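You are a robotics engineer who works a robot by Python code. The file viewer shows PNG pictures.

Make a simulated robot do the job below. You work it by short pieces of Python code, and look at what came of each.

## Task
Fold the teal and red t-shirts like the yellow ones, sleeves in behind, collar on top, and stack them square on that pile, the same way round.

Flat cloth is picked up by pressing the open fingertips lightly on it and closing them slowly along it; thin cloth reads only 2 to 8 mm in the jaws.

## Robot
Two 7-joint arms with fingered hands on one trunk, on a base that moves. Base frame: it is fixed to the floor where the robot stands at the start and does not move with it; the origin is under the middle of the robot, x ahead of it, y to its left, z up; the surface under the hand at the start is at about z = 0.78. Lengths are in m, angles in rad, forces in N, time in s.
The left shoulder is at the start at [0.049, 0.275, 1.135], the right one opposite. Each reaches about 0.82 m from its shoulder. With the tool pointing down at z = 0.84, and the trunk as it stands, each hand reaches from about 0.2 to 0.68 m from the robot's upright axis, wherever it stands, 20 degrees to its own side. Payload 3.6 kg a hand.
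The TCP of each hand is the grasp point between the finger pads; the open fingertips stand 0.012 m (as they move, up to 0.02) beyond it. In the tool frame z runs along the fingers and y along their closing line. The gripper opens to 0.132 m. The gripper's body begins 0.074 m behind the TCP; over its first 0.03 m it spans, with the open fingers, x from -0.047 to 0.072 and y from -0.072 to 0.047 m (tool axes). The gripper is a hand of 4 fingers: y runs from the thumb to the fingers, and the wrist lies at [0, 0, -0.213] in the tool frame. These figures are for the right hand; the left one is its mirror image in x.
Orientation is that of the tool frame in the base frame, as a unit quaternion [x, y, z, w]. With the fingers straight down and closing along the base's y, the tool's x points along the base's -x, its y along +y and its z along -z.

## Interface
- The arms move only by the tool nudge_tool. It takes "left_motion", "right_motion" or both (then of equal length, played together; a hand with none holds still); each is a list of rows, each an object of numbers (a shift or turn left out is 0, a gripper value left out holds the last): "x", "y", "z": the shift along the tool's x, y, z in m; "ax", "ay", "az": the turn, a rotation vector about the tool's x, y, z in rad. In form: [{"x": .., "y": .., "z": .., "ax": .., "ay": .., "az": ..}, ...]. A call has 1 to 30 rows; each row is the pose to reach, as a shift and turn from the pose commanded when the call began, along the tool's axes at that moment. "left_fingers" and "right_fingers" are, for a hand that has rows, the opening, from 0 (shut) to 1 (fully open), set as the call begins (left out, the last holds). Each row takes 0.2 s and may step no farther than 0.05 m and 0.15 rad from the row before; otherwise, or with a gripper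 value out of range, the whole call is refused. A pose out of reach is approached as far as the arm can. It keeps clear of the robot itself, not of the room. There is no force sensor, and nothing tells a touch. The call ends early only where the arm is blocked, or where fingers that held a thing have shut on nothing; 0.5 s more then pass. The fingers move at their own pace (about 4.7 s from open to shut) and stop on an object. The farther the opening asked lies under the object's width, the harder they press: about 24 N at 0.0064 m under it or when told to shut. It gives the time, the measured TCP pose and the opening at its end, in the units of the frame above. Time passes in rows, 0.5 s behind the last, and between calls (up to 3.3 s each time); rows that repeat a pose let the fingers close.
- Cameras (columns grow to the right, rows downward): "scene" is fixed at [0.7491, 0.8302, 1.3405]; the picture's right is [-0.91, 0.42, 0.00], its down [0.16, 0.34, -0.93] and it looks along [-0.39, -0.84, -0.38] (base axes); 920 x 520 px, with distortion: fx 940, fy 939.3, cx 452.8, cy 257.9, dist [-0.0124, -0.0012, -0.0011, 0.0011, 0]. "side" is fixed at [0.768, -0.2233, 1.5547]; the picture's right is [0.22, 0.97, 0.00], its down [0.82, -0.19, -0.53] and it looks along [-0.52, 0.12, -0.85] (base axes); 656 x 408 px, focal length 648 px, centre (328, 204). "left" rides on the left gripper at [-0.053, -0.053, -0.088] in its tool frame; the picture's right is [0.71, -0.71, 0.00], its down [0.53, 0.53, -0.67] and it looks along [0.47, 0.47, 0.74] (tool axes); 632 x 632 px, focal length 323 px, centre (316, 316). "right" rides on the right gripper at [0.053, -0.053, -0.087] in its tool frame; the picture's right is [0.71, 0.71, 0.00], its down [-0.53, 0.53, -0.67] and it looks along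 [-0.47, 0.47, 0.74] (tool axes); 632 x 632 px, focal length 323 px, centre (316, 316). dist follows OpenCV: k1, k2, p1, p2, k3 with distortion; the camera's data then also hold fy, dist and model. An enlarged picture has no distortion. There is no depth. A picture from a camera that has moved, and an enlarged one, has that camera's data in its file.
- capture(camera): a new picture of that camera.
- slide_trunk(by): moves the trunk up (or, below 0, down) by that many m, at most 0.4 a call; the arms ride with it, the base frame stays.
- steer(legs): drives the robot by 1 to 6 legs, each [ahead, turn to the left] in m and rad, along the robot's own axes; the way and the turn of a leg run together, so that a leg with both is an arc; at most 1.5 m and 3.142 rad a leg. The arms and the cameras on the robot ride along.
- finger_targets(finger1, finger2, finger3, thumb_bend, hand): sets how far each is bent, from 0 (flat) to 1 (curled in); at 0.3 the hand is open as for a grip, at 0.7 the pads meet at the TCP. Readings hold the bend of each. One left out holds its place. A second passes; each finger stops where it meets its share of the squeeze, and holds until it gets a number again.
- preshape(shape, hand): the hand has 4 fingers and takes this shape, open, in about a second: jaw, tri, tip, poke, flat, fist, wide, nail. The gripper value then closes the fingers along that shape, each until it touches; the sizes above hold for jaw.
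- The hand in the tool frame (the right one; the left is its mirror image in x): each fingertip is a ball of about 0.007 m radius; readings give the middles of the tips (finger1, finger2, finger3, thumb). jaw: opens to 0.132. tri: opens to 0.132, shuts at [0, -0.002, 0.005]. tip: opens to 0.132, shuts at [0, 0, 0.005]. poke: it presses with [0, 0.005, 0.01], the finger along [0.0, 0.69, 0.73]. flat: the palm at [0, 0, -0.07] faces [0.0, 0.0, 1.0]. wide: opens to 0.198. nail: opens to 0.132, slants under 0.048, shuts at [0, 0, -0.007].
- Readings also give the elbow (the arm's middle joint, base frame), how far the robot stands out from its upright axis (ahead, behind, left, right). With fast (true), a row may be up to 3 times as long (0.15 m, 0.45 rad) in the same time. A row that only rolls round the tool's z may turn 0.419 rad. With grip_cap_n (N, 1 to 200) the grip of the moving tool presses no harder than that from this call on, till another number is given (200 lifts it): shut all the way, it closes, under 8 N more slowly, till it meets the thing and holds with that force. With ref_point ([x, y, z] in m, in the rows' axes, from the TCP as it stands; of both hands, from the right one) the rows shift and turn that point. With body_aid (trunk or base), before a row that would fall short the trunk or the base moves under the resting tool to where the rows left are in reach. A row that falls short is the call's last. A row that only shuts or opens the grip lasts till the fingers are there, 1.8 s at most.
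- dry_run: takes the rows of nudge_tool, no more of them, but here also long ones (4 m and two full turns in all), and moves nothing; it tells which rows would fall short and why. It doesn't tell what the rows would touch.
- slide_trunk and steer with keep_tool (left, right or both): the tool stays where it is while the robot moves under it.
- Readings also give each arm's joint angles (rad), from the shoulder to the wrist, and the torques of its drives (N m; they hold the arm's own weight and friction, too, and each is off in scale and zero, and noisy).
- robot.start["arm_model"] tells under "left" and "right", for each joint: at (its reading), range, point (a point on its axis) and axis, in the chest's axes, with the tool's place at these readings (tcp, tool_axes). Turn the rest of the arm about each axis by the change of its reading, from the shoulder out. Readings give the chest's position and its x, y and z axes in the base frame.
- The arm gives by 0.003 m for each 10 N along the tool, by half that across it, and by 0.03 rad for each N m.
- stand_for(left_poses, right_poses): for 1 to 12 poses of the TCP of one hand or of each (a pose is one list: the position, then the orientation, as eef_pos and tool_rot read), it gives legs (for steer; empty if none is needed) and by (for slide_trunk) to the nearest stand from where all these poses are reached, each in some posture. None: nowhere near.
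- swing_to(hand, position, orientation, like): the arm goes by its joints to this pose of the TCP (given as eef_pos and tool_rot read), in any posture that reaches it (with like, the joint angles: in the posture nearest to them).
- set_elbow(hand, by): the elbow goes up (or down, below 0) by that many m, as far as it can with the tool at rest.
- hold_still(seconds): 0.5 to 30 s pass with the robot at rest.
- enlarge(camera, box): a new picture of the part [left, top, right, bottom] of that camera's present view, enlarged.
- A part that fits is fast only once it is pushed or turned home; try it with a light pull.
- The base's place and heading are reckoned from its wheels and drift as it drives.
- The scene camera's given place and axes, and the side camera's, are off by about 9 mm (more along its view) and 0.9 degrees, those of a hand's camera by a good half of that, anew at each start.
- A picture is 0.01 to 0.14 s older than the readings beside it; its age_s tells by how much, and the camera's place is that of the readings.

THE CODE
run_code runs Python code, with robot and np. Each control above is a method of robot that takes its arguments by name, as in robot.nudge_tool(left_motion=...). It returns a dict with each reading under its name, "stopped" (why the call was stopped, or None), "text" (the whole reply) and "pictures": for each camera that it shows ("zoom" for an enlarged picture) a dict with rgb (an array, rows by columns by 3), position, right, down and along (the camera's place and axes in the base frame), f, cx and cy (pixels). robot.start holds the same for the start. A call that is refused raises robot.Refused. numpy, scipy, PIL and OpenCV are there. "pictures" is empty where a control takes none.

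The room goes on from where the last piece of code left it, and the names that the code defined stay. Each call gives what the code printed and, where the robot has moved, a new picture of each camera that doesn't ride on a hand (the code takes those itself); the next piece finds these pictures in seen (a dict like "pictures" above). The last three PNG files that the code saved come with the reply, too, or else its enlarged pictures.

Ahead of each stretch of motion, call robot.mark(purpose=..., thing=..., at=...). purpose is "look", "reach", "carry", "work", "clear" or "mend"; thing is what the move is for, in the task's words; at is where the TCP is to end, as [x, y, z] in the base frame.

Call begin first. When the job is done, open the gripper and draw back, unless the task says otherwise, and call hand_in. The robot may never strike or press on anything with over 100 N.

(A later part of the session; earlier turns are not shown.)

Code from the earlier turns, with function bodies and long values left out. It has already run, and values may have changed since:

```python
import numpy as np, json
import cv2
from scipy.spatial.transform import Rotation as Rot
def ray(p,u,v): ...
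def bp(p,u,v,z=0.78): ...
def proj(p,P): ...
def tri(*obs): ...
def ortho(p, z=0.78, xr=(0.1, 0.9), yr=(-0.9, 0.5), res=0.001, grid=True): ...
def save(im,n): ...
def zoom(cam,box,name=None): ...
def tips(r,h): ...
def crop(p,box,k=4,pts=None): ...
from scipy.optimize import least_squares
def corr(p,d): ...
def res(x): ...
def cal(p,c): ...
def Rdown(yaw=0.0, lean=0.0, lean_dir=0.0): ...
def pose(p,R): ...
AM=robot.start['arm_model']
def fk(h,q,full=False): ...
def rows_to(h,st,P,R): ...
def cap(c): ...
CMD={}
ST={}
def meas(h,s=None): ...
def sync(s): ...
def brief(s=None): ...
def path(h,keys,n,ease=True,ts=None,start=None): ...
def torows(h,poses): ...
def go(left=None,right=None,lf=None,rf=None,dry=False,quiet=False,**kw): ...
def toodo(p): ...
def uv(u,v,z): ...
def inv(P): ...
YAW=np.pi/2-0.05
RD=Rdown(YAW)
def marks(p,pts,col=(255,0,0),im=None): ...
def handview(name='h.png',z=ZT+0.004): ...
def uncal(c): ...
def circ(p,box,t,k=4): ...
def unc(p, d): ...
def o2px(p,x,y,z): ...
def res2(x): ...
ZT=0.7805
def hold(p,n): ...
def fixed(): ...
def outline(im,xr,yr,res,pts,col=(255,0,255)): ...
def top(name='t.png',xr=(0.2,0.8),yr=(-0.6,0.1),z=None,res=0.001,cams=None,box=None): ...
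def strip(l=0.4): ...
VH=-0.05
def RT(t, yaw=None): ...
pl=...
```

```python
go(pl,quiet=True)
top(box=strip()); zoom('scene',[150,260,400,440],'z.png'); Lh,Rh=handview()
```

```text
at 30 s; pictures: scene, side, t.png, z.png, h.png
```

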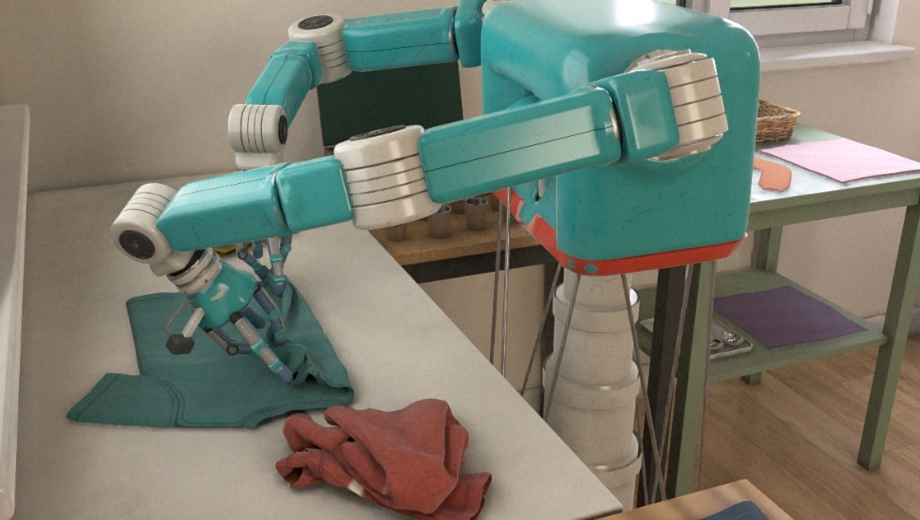

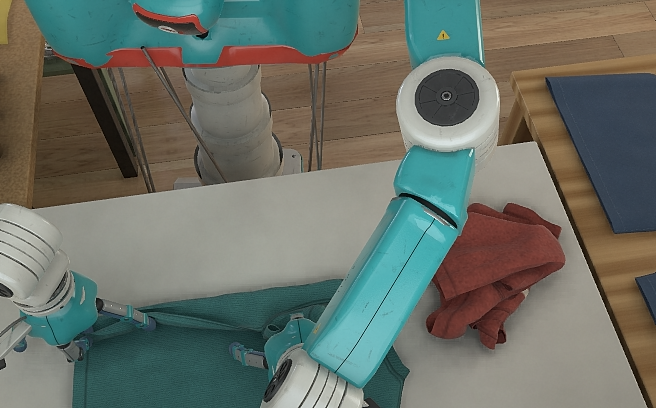

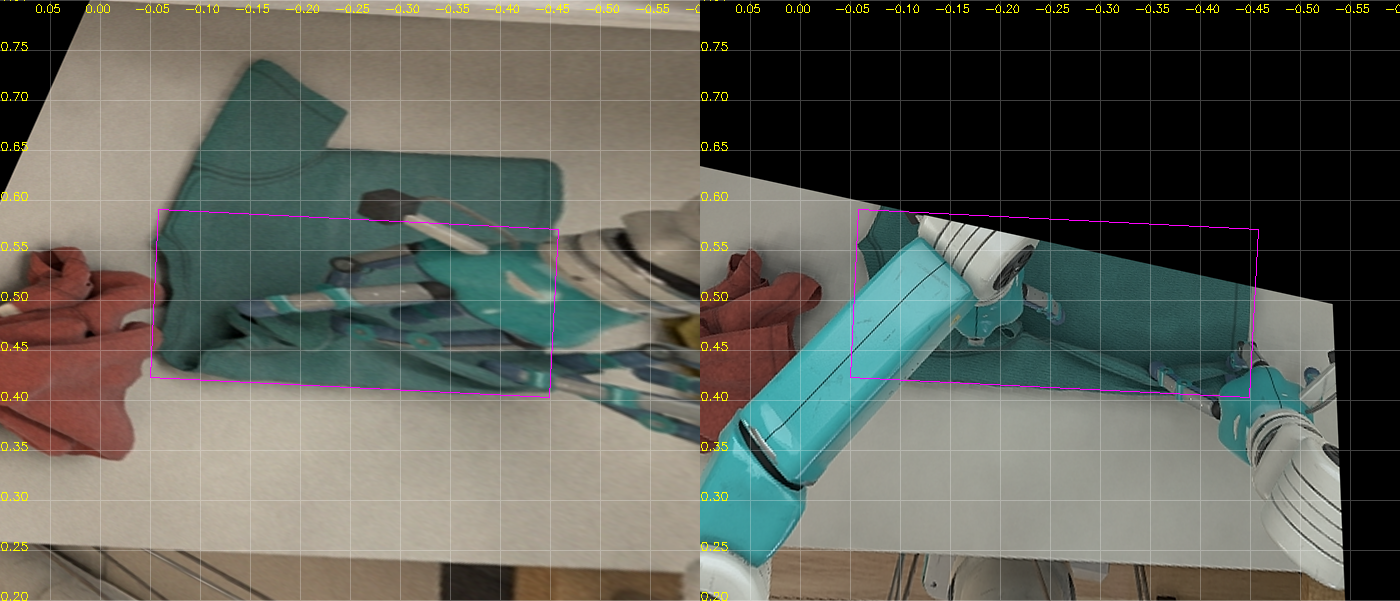

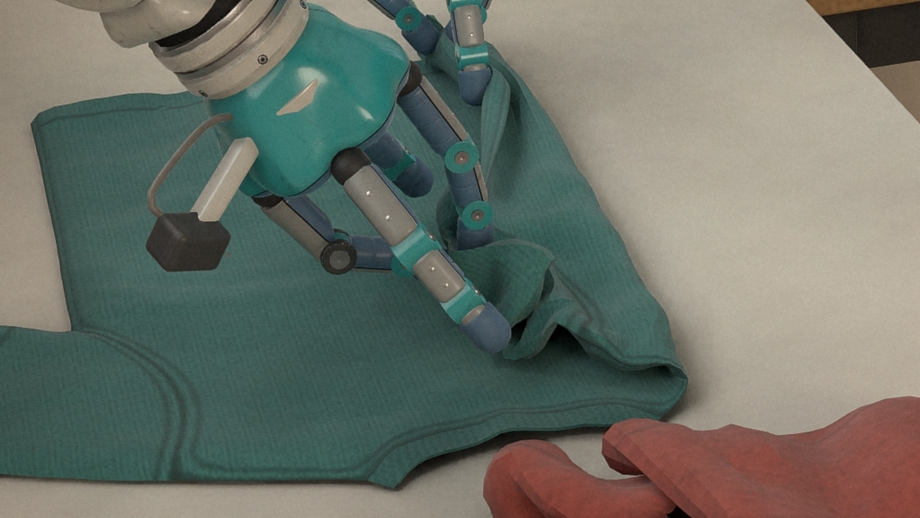

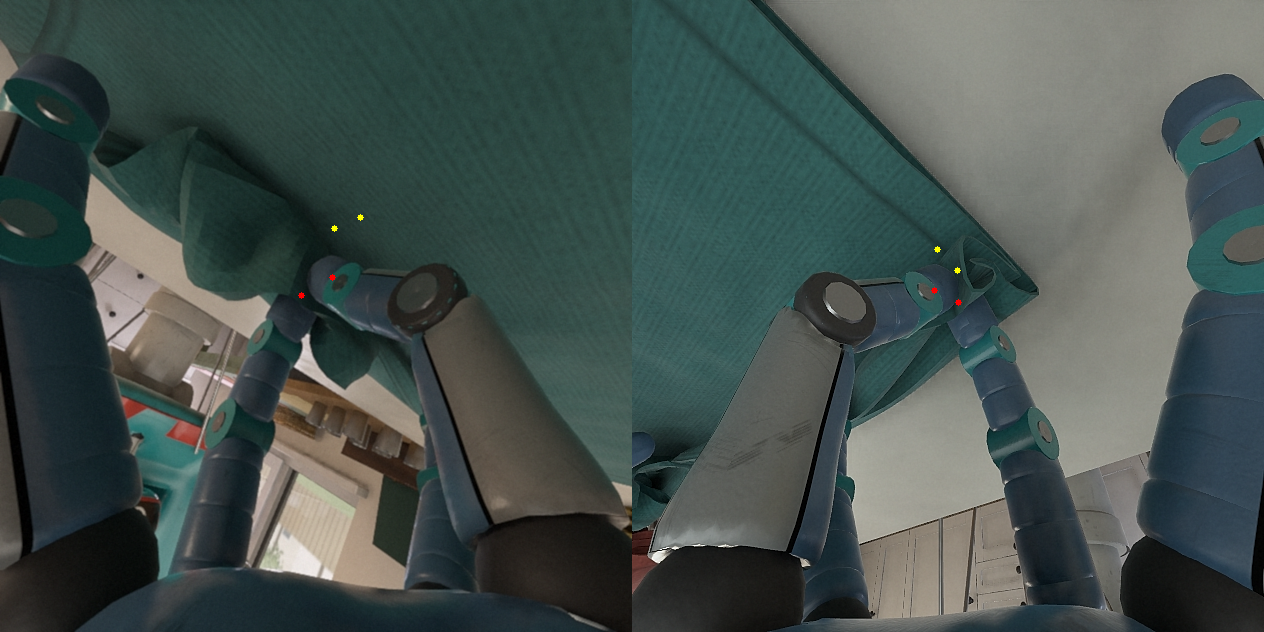

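```python
robot.mark(purpose="work",thing="teal t-shirt, fold the near side in",at=list(uv(0.128,0.02,0.816)))
go(path('left',[(uv(0.128,0.02,0.816),RT(0.6))],3),path('right',[(uv(0.379,-0.04,0.812),RD)],3),quiet=True)
robot.mark(purpose="clear",thing="teal t-shirt",at=list(uv(0.128,0.09,0.88)))
pl=[CMD['left']]*3+path('left',[(uv(0.128,0.06,0.82),RT(0.6)),(uv(0.128,0.09,0.88),RT(0.2))],9)
pr=[CMD['right']]*3+path('right',[(uv(0.379,-0.01,0.816),RD),(uv(0.379,0.04,0.88),RD)],9)
go(pl,pr,lf=0.2,rf=0.2)
top(box=strip()); zoom('scene',[150,260,400,440],'z.png'); Lh,Rh=handview()
```

```text
t 32.9 stopped None base [0.0071, -0.2112, -0.181] chest [0.0173, -0.2115, 1.1063]
left [ 0.5226 -0.1825  0.8182] err [-67.9   3.8 -61.8] [ 0.021  0.401 -0.   ] w 0.0272 bend [0.06, 0.62, 0.06, 0.62] 
   q [1.47, 0.073, -1.468, 0.113, -1.18, 1.897, 0.447] tq [17.37, 3.02, 2.42, -1.24, 0.02, 0.32, 0.07] elbow [0.379, -0.0831, 1.055] 
   tips [[0.5314, -0.0875, 0.8255], [0.5031, -0.1813, 0.8252], [0.5233, -0.2777, 0.8247], [0.5353, -0.1834, 0.8025]]
right [ 0.4554 -0.4309  0.8134] err [-72.6   3.6 -66.6] [0.003 0.003 0.003] w 0.027 bend [0.05, 0.62, 0.06, 0.62] 
   q [1.379, 0.703, -1.4, 1.588, -1.665, 1.372, 1.03] tq [11.36, 3.32, 5.41, 0.64, -0.03, -0.05, 0.02] elbow [0.274, -0.65, 1.0871] 
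   tips [[0.4506, -0.5267, 0.8223], [0.436, -0.4308, 0.808], [0.4601, -0.3347, 0.8235], [0.4764, -0.4318, 0.8078]]
at 33 s; pictures: scene, side, t.png, z.png, h.png
```

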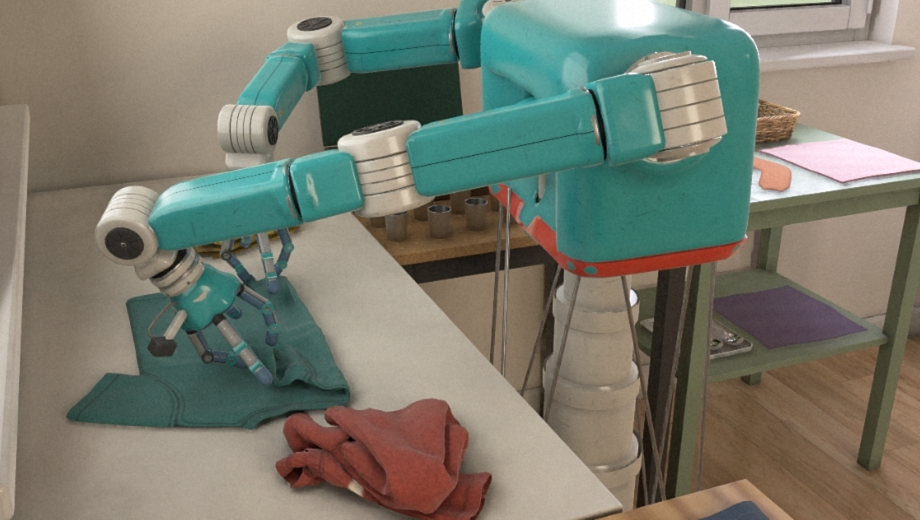

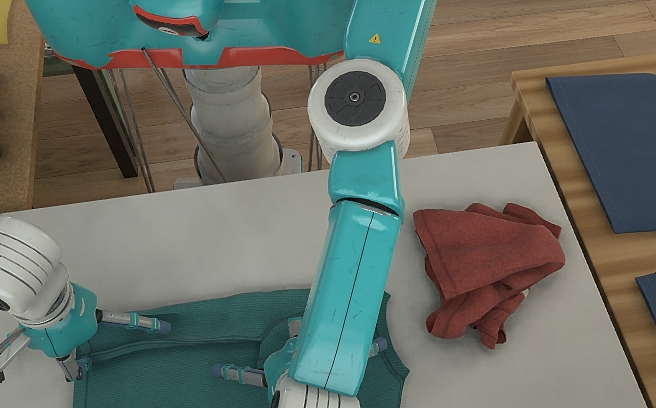

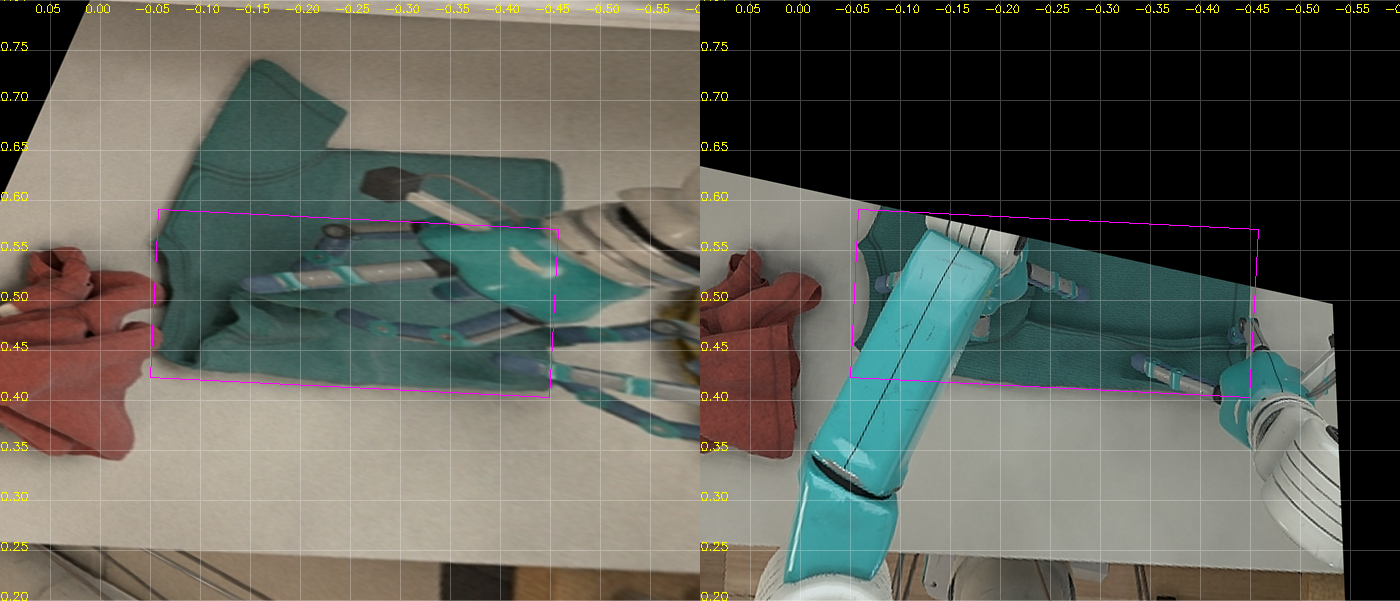

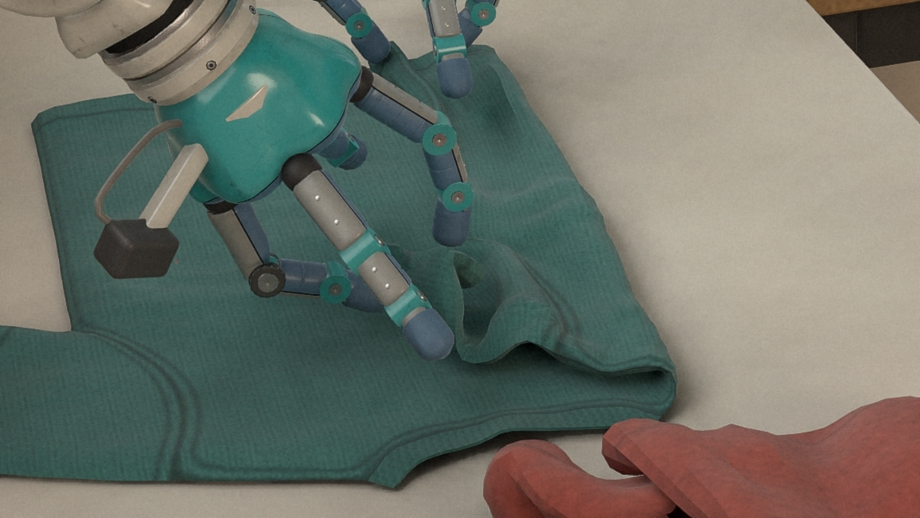

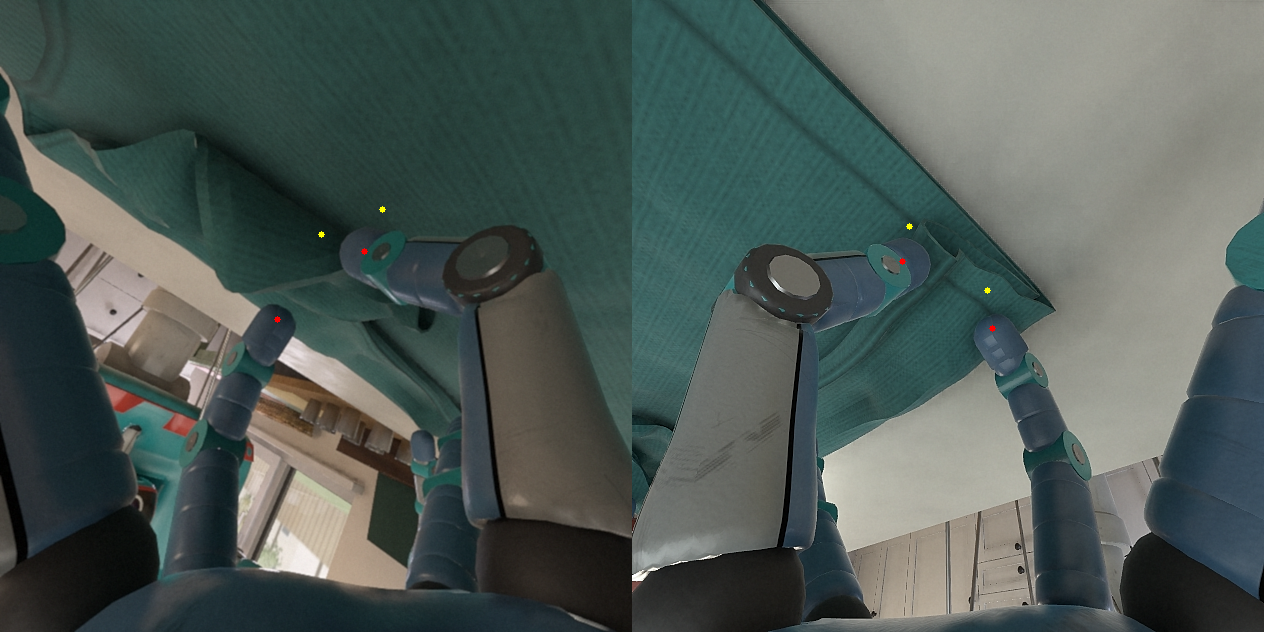

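```python
print(ST['s']['text'][:300]); sync(ST['s'])
_go=go
def go(left=None,right=None,dry=False,**kw):
    a={}
    if left is not None: a['left_motion']=torows('left',left)
    if right is not None: a['right_motion']=torows('right',right)
    r=robot.dry_run(**a)
    if dry or 'every row is in reach' not in r['text']:
        print('DRY:',r['text'])
        if not dry: raise RuntimeError('not in reach')
        return
    s=_go(left,right,**kw)
    for h in a:
        h=h.split('_')[0]
        if np.linalg.norm(meas(h)[0]-CMD[h][0])>0.012: print('OFF',h,s['text'][:400])
    return s
pl=path('left',[(uv(0.125,0.035,0.814),RT(0.25)),(uv(0.12,0.075,0.814),RD),(uv(0.125,0.095,0.89),RD)],13)
pr=path('right',[(uv(0.379,-0.01,0.812),RD),(uv(0.379,0.02,0.83),RD),(uv(0.379,0.06,0.89),RD)],13)
go(pl,pr)
top(box=strip()); zoom('scene',[150,260,400,440],'z.png'); Lh,Rh=handview()
```

```text
time: 32.9
left_eef_pos: [0.5226, -0.1825, 0.8182]
left_tool_rot: [-0.658, 0.692, 0.215, -0.204]
left_gripper_width: 0.0272
left_shape: tip
left_bend: [0.06, 0.62, 0.06, 0.62]
left_fingertips: [[-0.0953, 0.0008, -0.0082], [-0.0002, 0.02, 0.0053], [0.095, -0.0008, -0.0085], [0.0003, -0.0194, 0.0057]]
DRY: left hand would fall short: row 2, 3, 4, 5, 6, 7, 8, 9, 10, 11, 12, 13 (row 2: joint 4 at its end (1 is at the shoulder); short by 0.002 m and 0.122 rad; another posture of the arm reaches the last pose; with body_aid the robot looks for a place from which the rows are in reach)
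left fingertips at the last pose, as now bent (base frame): [[0.599, -0.089, 0.898], [0.575, -0.183, 0.885], [0.59, -0.278, 0.898], [0.615, -0.184, 0.885]]
right fingertips at the last pose, as now bent (base frame): [[0.543, -0.532, 0.9], [0.528, -0.435, 0.885], [0.553, -0.34, 0.9], [0.568, -0.437, 0.885]]
Traceback (most recent call last):
  File "code28", line 20, in <module>
    go(pl,pr)
    ~~^^^^^^^
  File "code28", line 11, in go
    if not dry: raise RuntimeError('not in reach')
                ^^^^^^^^^^^^^^^^^^^^^^^^^^^^^^^^^^
RuntimeError: not in reach
at 33 s; pictures: scene, side
```

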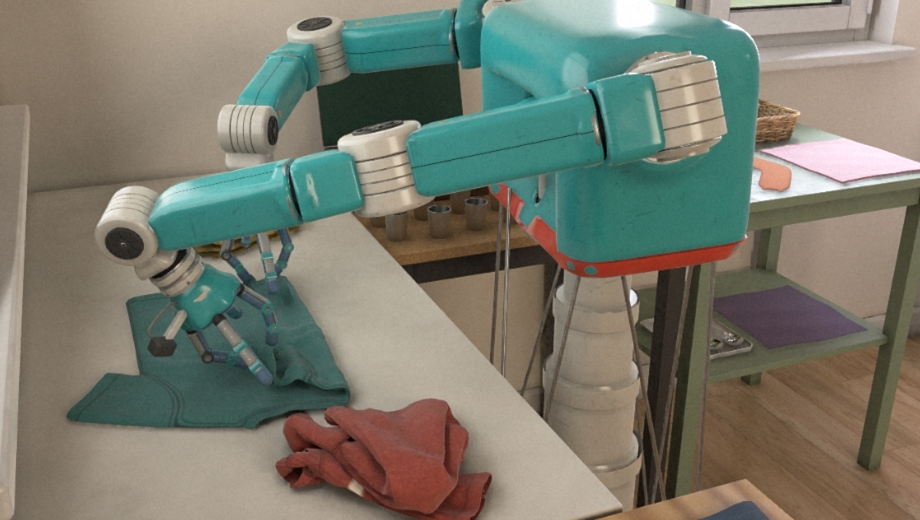

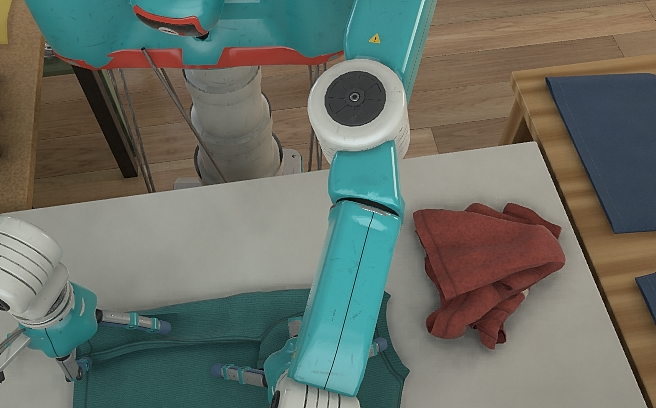

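```python
q=np.array(ST['s']['left_joint angles'])
for q4 in (0.035,0.08,0.113,0.15,0.2,0.25,0.3,0.4,0.6):
    qq=q.copy(); qq[3]=q4; P,R,pts=fk('left',qq,True); print(q4,np.linalg.norm(pts[5]-pts[1]).round(4))
P0,R0=CMD['left']
for name,keys,n in (('untilt',[(P0,RT(0.3))],3),('up',[(P0+[0,0,0.03],RT(0.45))],3),('back',[(P0+[-0.015,0.008,0.0],R0)],2),('fast',[(P0,RT(0.46))],1)):
    r=robot.dry_run(left_motion=torows('left',path('left',keys,n,ease=False))); print(name,r['text'].split('\n')[0])
```

```text
0.035 0.6009
0.08 0.6018
0.113 0.6023
0.15 0.6026
0.2 0.6028
0.25 0.6026
0.3 0.6019
0.4 0.5996
0.6 0.5904
untilt left hand would fall short: row 1, 2, 3 (row 1: joint 4 at its end (1 is at the shoulder); short by 0.001 m and 0.087 rad; another posture of the arm reaches the last pose; with body_aid the robot looks for a place from which the rows are in reach)
up left hand would fall short: row 1, 2, 3 (row 1: joint 4 at its end (1 is at the shoulder); short by 0.009 m and 0.052 rad; another posture of the arm reaches the last pose; with body_aid the robot looks for a place from which the rows are in reach)
back left hand would fall short: row 1, 2 (row 1: joint 4 at its end (1 is at the shoulder); short by 0.007 m and 0.0 rad; another posture of the arm reaches the last pose; with body_aid the robot looks for a place from which the rows are in reach)
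fast left hand would fall short: row 1 (row 1: joint 4 at its end (1 is at the shoulder); short by 0.001 m and 0.14 rad; another posture of the arm reaches the last pose; with body_aid the robot looks for a place from which the rows are in reach)
at 33 s; pictures: scene, side
```

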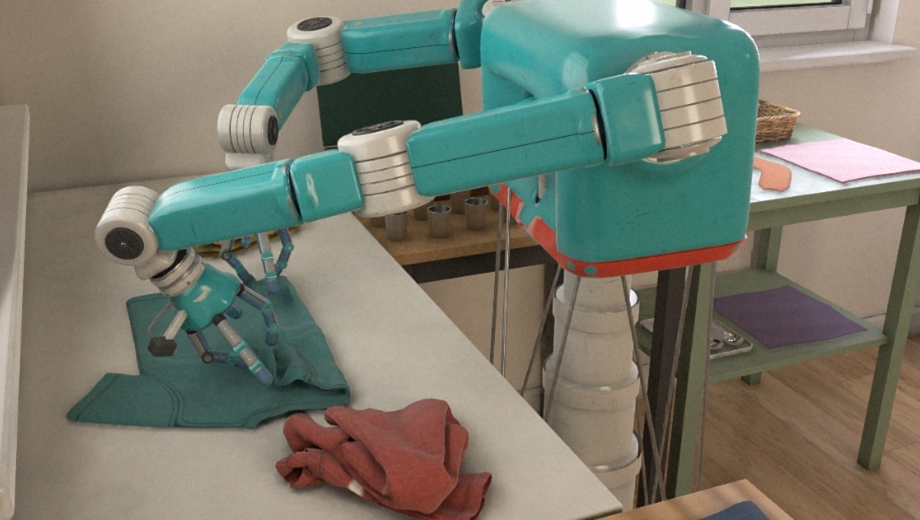

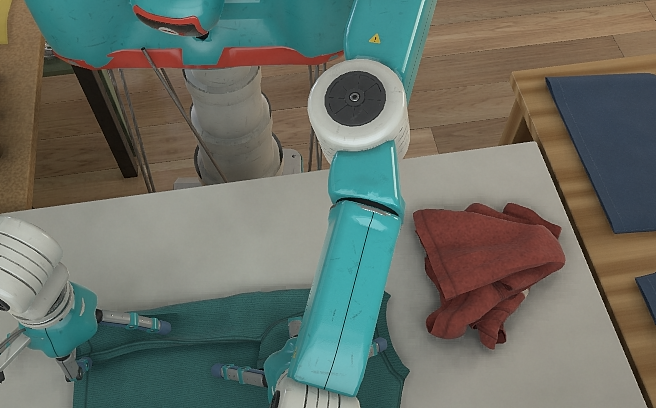

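```python
def chest(s=None):
    s=s or ST['s']; return np.array(s['chest position']),np.array(s['chest axes']).T
def fkw(h,q,ch=None,full=False):
    c,A=ch or chest(); o=fk(h,q,True)
    return (c+A@o[0],A@o[1])+(([c+A@p for p in o[2]],) if full else ())
def ik(h,P,R,q0,ch=None,w=0.01):
    rg=np.array(AM[h]['range']); lo=rg[:,0]+0.01; lo[3]=0.3; hi=rg[:,1]-0.01
    def f(q):
        p,r=fkw(h,q,ch); return np.r_[(p-P)*10,Rot.from_matrix(r@R.T).as_rotvec(),w*(q-q0)]
    s=least_squares(f,np.clip(q0,lo+1e-4,hi-1e-4),bounds=(lo,hi)); return s.x,np.linalg.norm(s.fun[:6])
print(fkw('left',q)[0],CMD['left'][0])
Pt=uv(0.125,0.075,0.885)
q1,e=ik('left',Pt,RD,np.array([1.55,0.5,-1.55,1.1,-1.45,1.3,1.0])); print(q1.round(3),e)
ft=np.array(ST['s']['left_fingertips'])
for t in np.linspace(0,1,9):
    P,R=fkw('left',q+(q1-q)*t); print(round(t,2),inv(P),P[2].round(3),(P+ft@R.T)[:,2].round(3))
```

```text
[ 0.52155894 -0.18273175  0.81992343] [ 0.5226 -0.1825  0.8182]
[ 1.619  0.606 -1.522  1.215 -1.401  1.381  1.039] 2.0093840887585226e-05
0.0 [0.1278 0.021 ] 0.82 [0.827 0.827 0.826 0.804]
0.12 [0.126  0.0373] 0.825 [0.835 0.83  0.829 0.81 ]
0.25 [0.1245 0.0513] 0.831 [0.844 0.835 0.833 0.818]
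0.38 [0.1235 0.063 ] 0.838 [0.853 0.84  0.84  0.826]
0.5 [0.123  0.0719] 0.847 [0.861 0.847 0.848 0.836]
0.62 [0.1229 0.0778] 0.856 [0.87  0.854 0.857 0.846]
0.75 [0.1233 0.0804] 0.865 [0.878 0.862 0.868 0.857]
0.88 [0.124  0.0795] 0.875 [0.886 0.871 0.88  0.868]
1.0 [0.125 0.075] 0.885 [0.893 0.88  0.894 0.879]
at 33 s; pictures: none, as the robot has not moved
```

```python
Pt=uv(0.125,0.08,0.85)
q1,e=ik('left',Pt,RD,q1)
print([round(float((lambda o:(o[0]+ft@o[1].T)[:,2].min())(fkw('left',q+(q1-q)*t))),3) for t in np.linspace(0,1,9)])
robot.mark(purpose="clear",thing="teal t-shirt",at=list(Pt))
ps=pose(Pt,RD)
sync(robot.swing_to(hand='left',position=ps[:3],orientation=ps[3:],like=list(map(float,q1)))); brief()
pr=path('right',[(uv(0.379,-0.012,0.812),RD),(uv(0.379,0.02,0.83),RD),(uv(0.379,0.05,0.86),RD)],7)
go(None,pr,quiet=True)
top(box=strip()); zoom('scene',[150,260,400,440],'z.png'); Lh,Rh=handview()
```

```text
[0.804, 0.806, 0.809, 0.813, 0.818, 0.823, 0.83, 0.837, 0.844]
t 35.3 stopped None base [0.0071, -0.2112, -0.181] chest [0.0172, -0.2115, 1.1063]
left [ 0.5812 -0.1831  0.8503] err [0. 0. 0.] [0. 0. 0.] w 0.027 bend [0.06, 0.62, 0.06, 0.62] 
   q [1.557, 0.569, -1.515, 1.164, -1.445, 1.349, 1.012] tq [16.32, 3.62, 5.48, -1.22, 0.0, 0.14, 0.02] elbow [0.419, 0.0502, 1.1249] 
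   tips [[0.5856, -0.0879, 0.8584], [0.5612, -0.1818, 0.8451], [0.5769, -0.278, 0.8589], [0.6005, -0.1844, 0.8445]]
right [ 0.4553 -0.4309  0.8132] err [0. 0. 0.] [0. 0. 0.] w 0.027 bend [0.05, 0.62, 0.06, 0.62] 
   q [1.379, 0.703, -1.4, 1.588, -1.665, 1.372, 1.03] tq [11.08, 3.61, 5.37, 0.65, -0.01, -0.06, -0.05] elbow [0.274, -0.65, 1.0871] 
   tips [[0.4505, -0.5267, 0.8221], [0.4359, -0.4308, 0.8078], [0.46, -0.3347, 0.8233], [0.4763, -0.4318, 0.8076]]
at 37 s; pictures: scene, side, t.png, z.png, h.png
```

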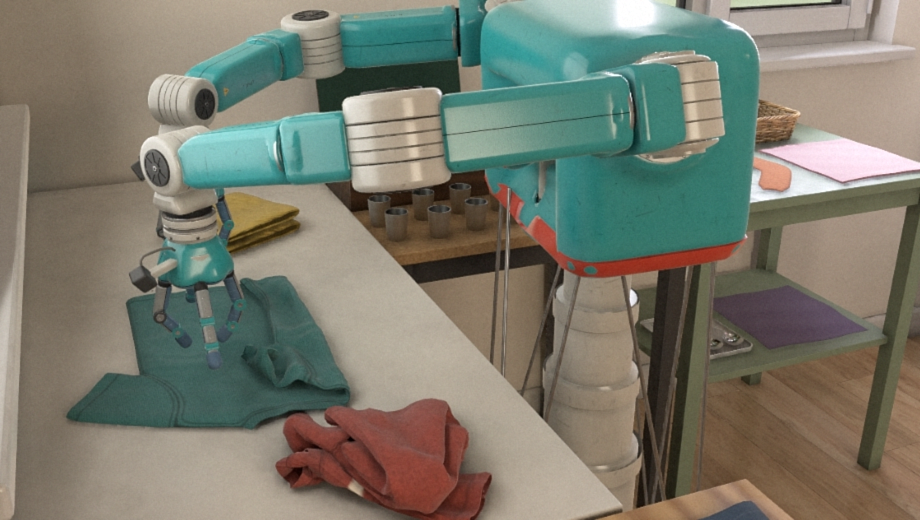

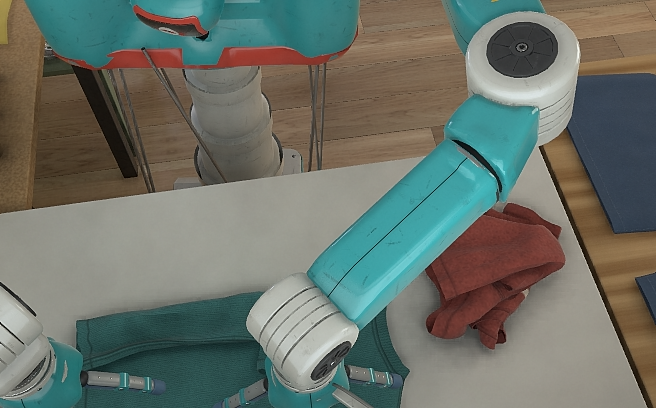

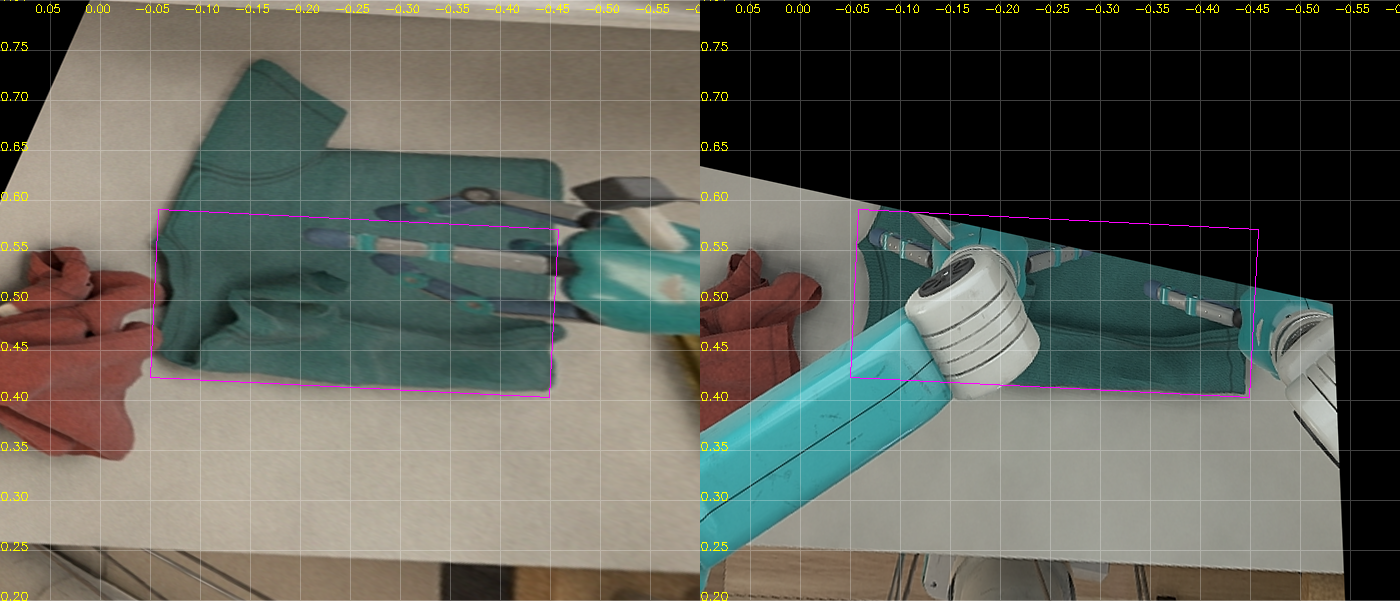

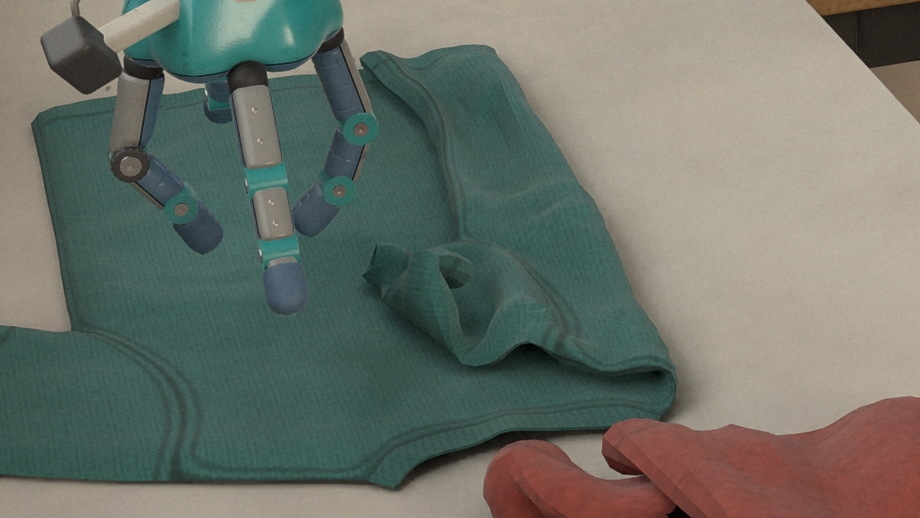

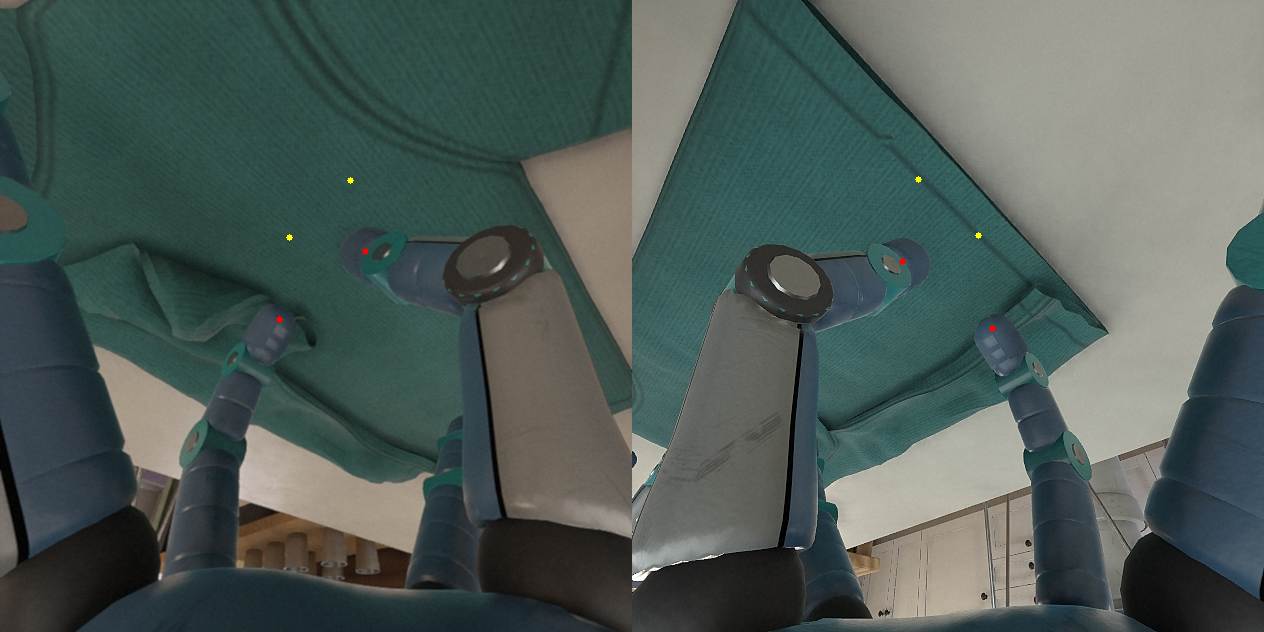

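```python
zL=cal(zoom('left',[50,200,350,400],'a.png'),'left')
zS=toodo(cal(zoom('scene',[225,320,345,410],'b.png'),'scene'))
zR=cal(zoom('right',[0,330,260,520],'c.png'),'right')
```

```text
at 37 s; pictures: a.png, b.png, c.png
```

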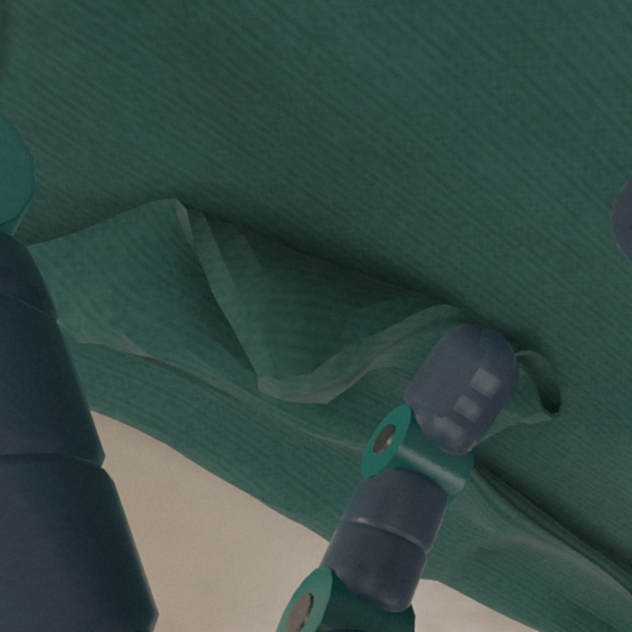

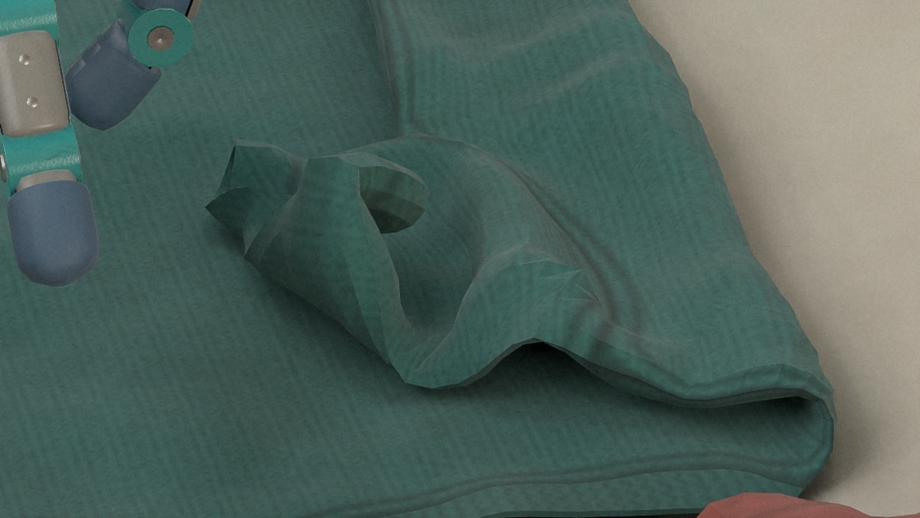

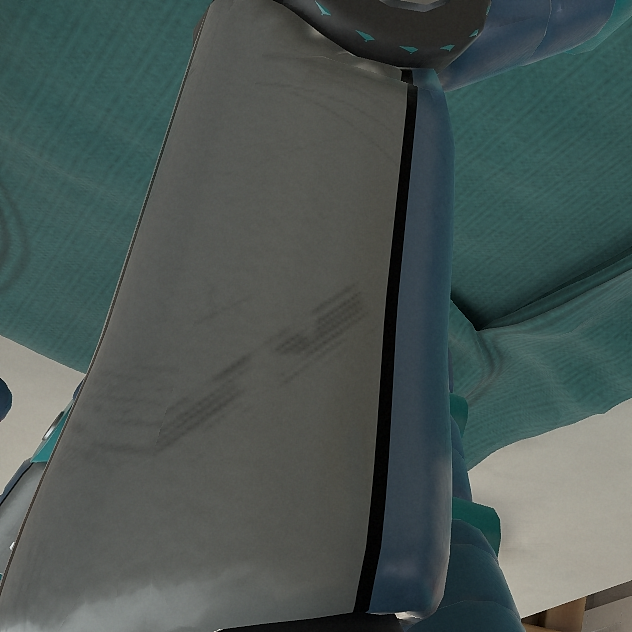

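```python
for n,a,b in (('bend',(178,200),(405,378)),('corner',(258,385),(360,167)),('corner2',(258,385),(425,205)),('c3',(328,400),(360,160)),('c4',(328,400),(425,195)),('mid',(440,308),(300,165)),('mid2',(455,308),(250,255)),('low',(555,412),(235,146))):
    X,r=tri((zL,*a),(zS,*b)); print(n,inv(X),X[2],r)
```

```text
bend [0.0729 0.0073] 0.79 [0.0005, 0.0005]
corner [0.1057 0.0067] 0.8244 [0.0022, 0.0022]
corner2 [ 0.1088 -0.0072] 0.8117 [0.0027, 0.0027]
c3 [0.1223 0.004 ] 0.8167 [0.0016, 0.0016]
c4 [ 0.1276 -0.0103] 0.8032 [0.0019, 0.0019]
mid [0.1349 0.0221] 0.803 [0.0093, 0.0093]
mid2 [0.1388 0.0265] 0.7889 [0.0007, 0.0007]
low [0.1815 0.0209] 0.794 [0.0014, 0.0014]
at 37 s; pictures: none, as the robot has not moved
```

```python
robot.mark(purpose="mend",thing="teal t-shirt, curled cuff of the near sleeve",at=list(uv(0.104,0.003,0.817)))
go(path('left',[(uv(0.106,0.012,0.852),RD),(uv(0.104,0.003,0.835),RD),(uv(0.104,0.003,0.817),RD)],8),quiet=True)
go([CMD['left']]*6,lf=0)
zoom('scene',[150,260,400,440],'z.png'); Lh,Rh=handview()
```

```text
t 42.2 stopped None base [0.0071, -0.2112, -0.181] chest [0.0172, -0.2115, 1.106]
left [ 0.5044 -0.158   0.816 ] err [-0.4  0.  -1. ] [-0.002 -0.004  0.005] w 0.0 bend [0.2, 0.67, 0.26, 0.7] 
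   q [1.517, 0.728, -1.592, 1.607, -1.552, 1.232, 1.311] tq [14.97, 3.48, 5.71, -0.46, -0.06, 0.08, 0.04] elbow [0.4149, 0.1019, 1.1249] 
   tips [[0.5081, -0.0768, 0.8136], [0.5007, -0.1578, 0.8071], [0.501, -0.2342, 0.814], [0.5067, -0.1578, 0.8107]]
right [ 0.5381 -0.4349  0.8603] err [0.1 0.1 0.3] [-0.003  0.    -0.004] w 0.027 bend [0.05, 0.62, 0.06, 0.62] 
   q [1.492, 0.55, -1.349, 1.147, -1.571, 1.461, 0.763] tq [12.28, 3.83, 4.85, 0.07, -0.02, -0.09, -0.01] elbow [0.3001, -0.5981, 1.1071] 
   tips [[0.5327, -0.5306, 0.8698], [0.5187, -0.4347, 0.8548], [0.5435, -0.3387, 0.8698], [0.5591, -0.4359, 0.8548]]
at 42 s; pictures: scene, side, z.png, h.png
```

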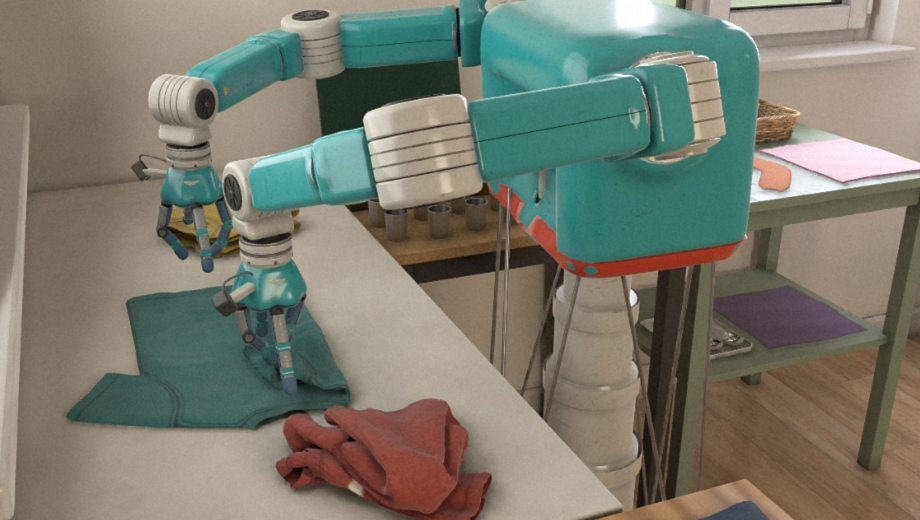

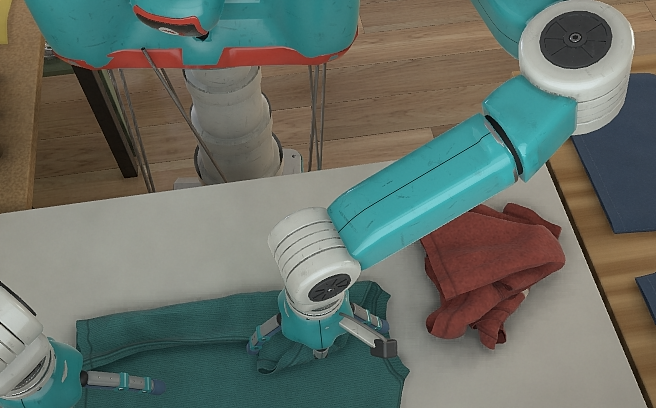

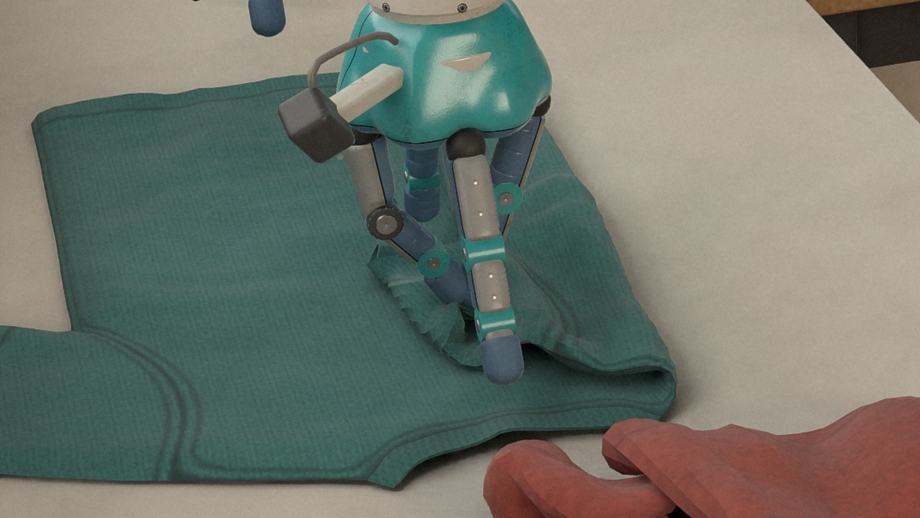

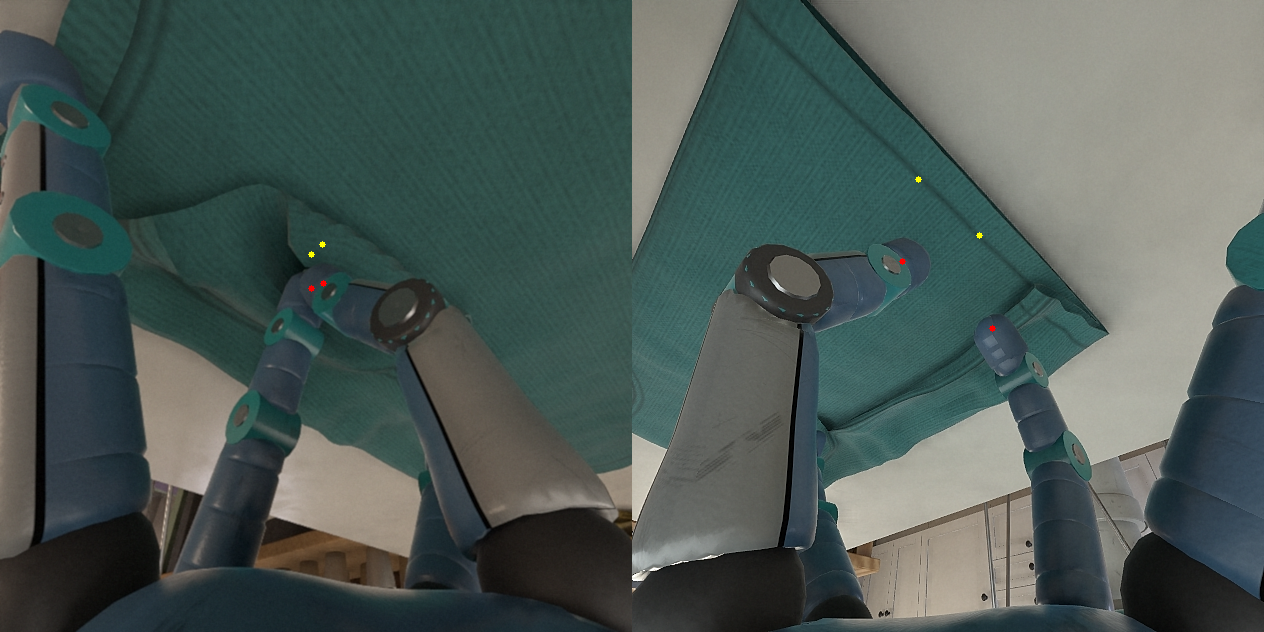

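```python
zL=cal(zoom('left',[200,160,440,400],'a.png'),'left')
zS=toodo(cal(zoom('scene',[225,320,345,410],'b.png'),'scene'))
zD=toodo(cal(zoom('side',[230,290,410,402],'c.png'),'side'))
```

```text
at 42 s; pictures: a.png, b.png, c.png
```

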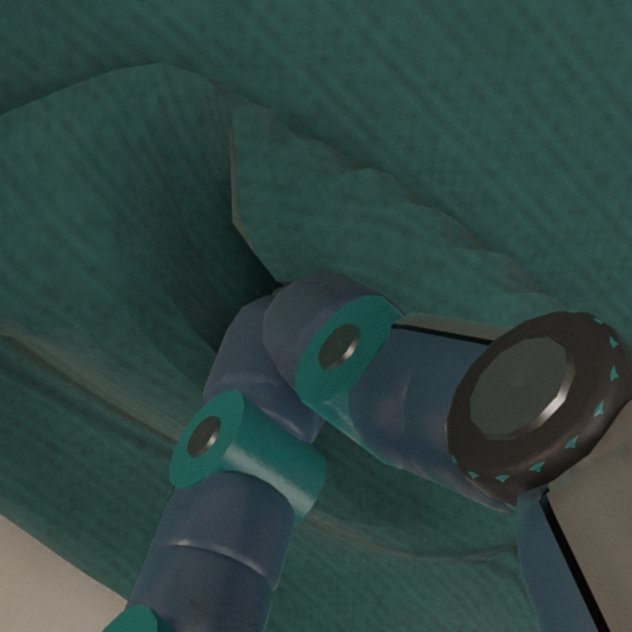

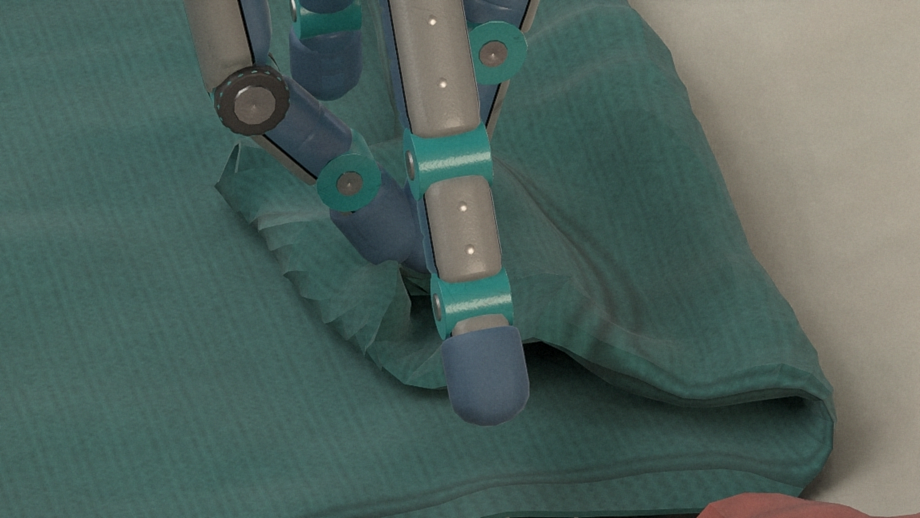

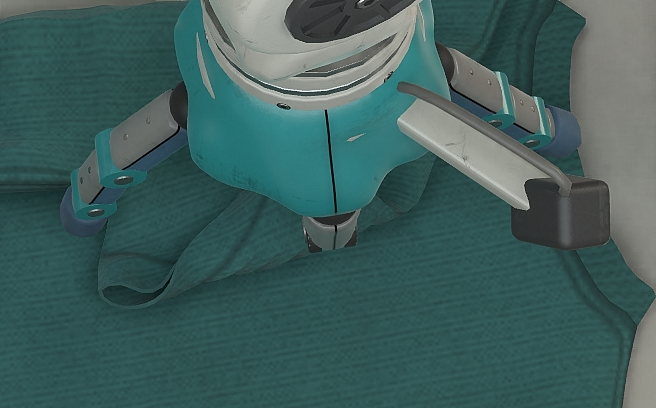

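```python
robot.mark(purpose="mend",thing="teal t-shirt, draw the near sleeve flat",at=list(uv(0.10,0.06,0.812)))
go(path('left',[(uv(0.102,0.025,0.826),RT(0.1)),(uv(0.10,0.058,0.812),RT(0.25))],7))
zoom('scene',[150,260,400,440],'z.png'); Lh,Rh=handview()
```

```text
t 44.3 stopped None base [0.0071, -0.2112, -0.181] chest [0.0172, -0.2115, 1.1061]
left [ 0.559  -0.157   0.8116] err [-0.9 -0.2 -0.4] [ 0.004 -0.002 -0.   ] w 0.0 bend [0.1, 0.7, 0.11, 0.71] 
   q [1.475, 0.517, -1.522, 0.976, -1.286, 1.47, 0.834] tq [17.08, 4.49, 4.67, -0.48, -0.06, 0.13, 0.08] elbow [0.4181, 0.043, 1.0939] 
   tips [[0.5653, -0.065, 0.8173], [0.552, -0.1567, 0.807], [0.5551, -0.2478, 0.8165], [0.5608, -0.157, 0.8071]]
right [ 0.5381 -0.435   0.8604] err [0.1 0.  0.4] [-0.003  0.    -0.004] w 0.027 bend [0.05, 0.62, 0.06, 0.62] 
   q [1.492, 0.55, -1.351, 1.148, -1.571, 1.461, 0.763] tq [12.03, 3.71, 4.82, 0.08, -0.01, -0.07, -0.06] elbow [0.3001, -0.5981, 1.1071] 
   tips [[0.5327, -0.5307, 0.8699], [0.5187, -0.4348, 0.8549], [0.5435, -0.3388, 0.8699], [0.5591, -0.436, 0.8549]]
at 44 s; pictures: scene, side, z.png, h.png
```

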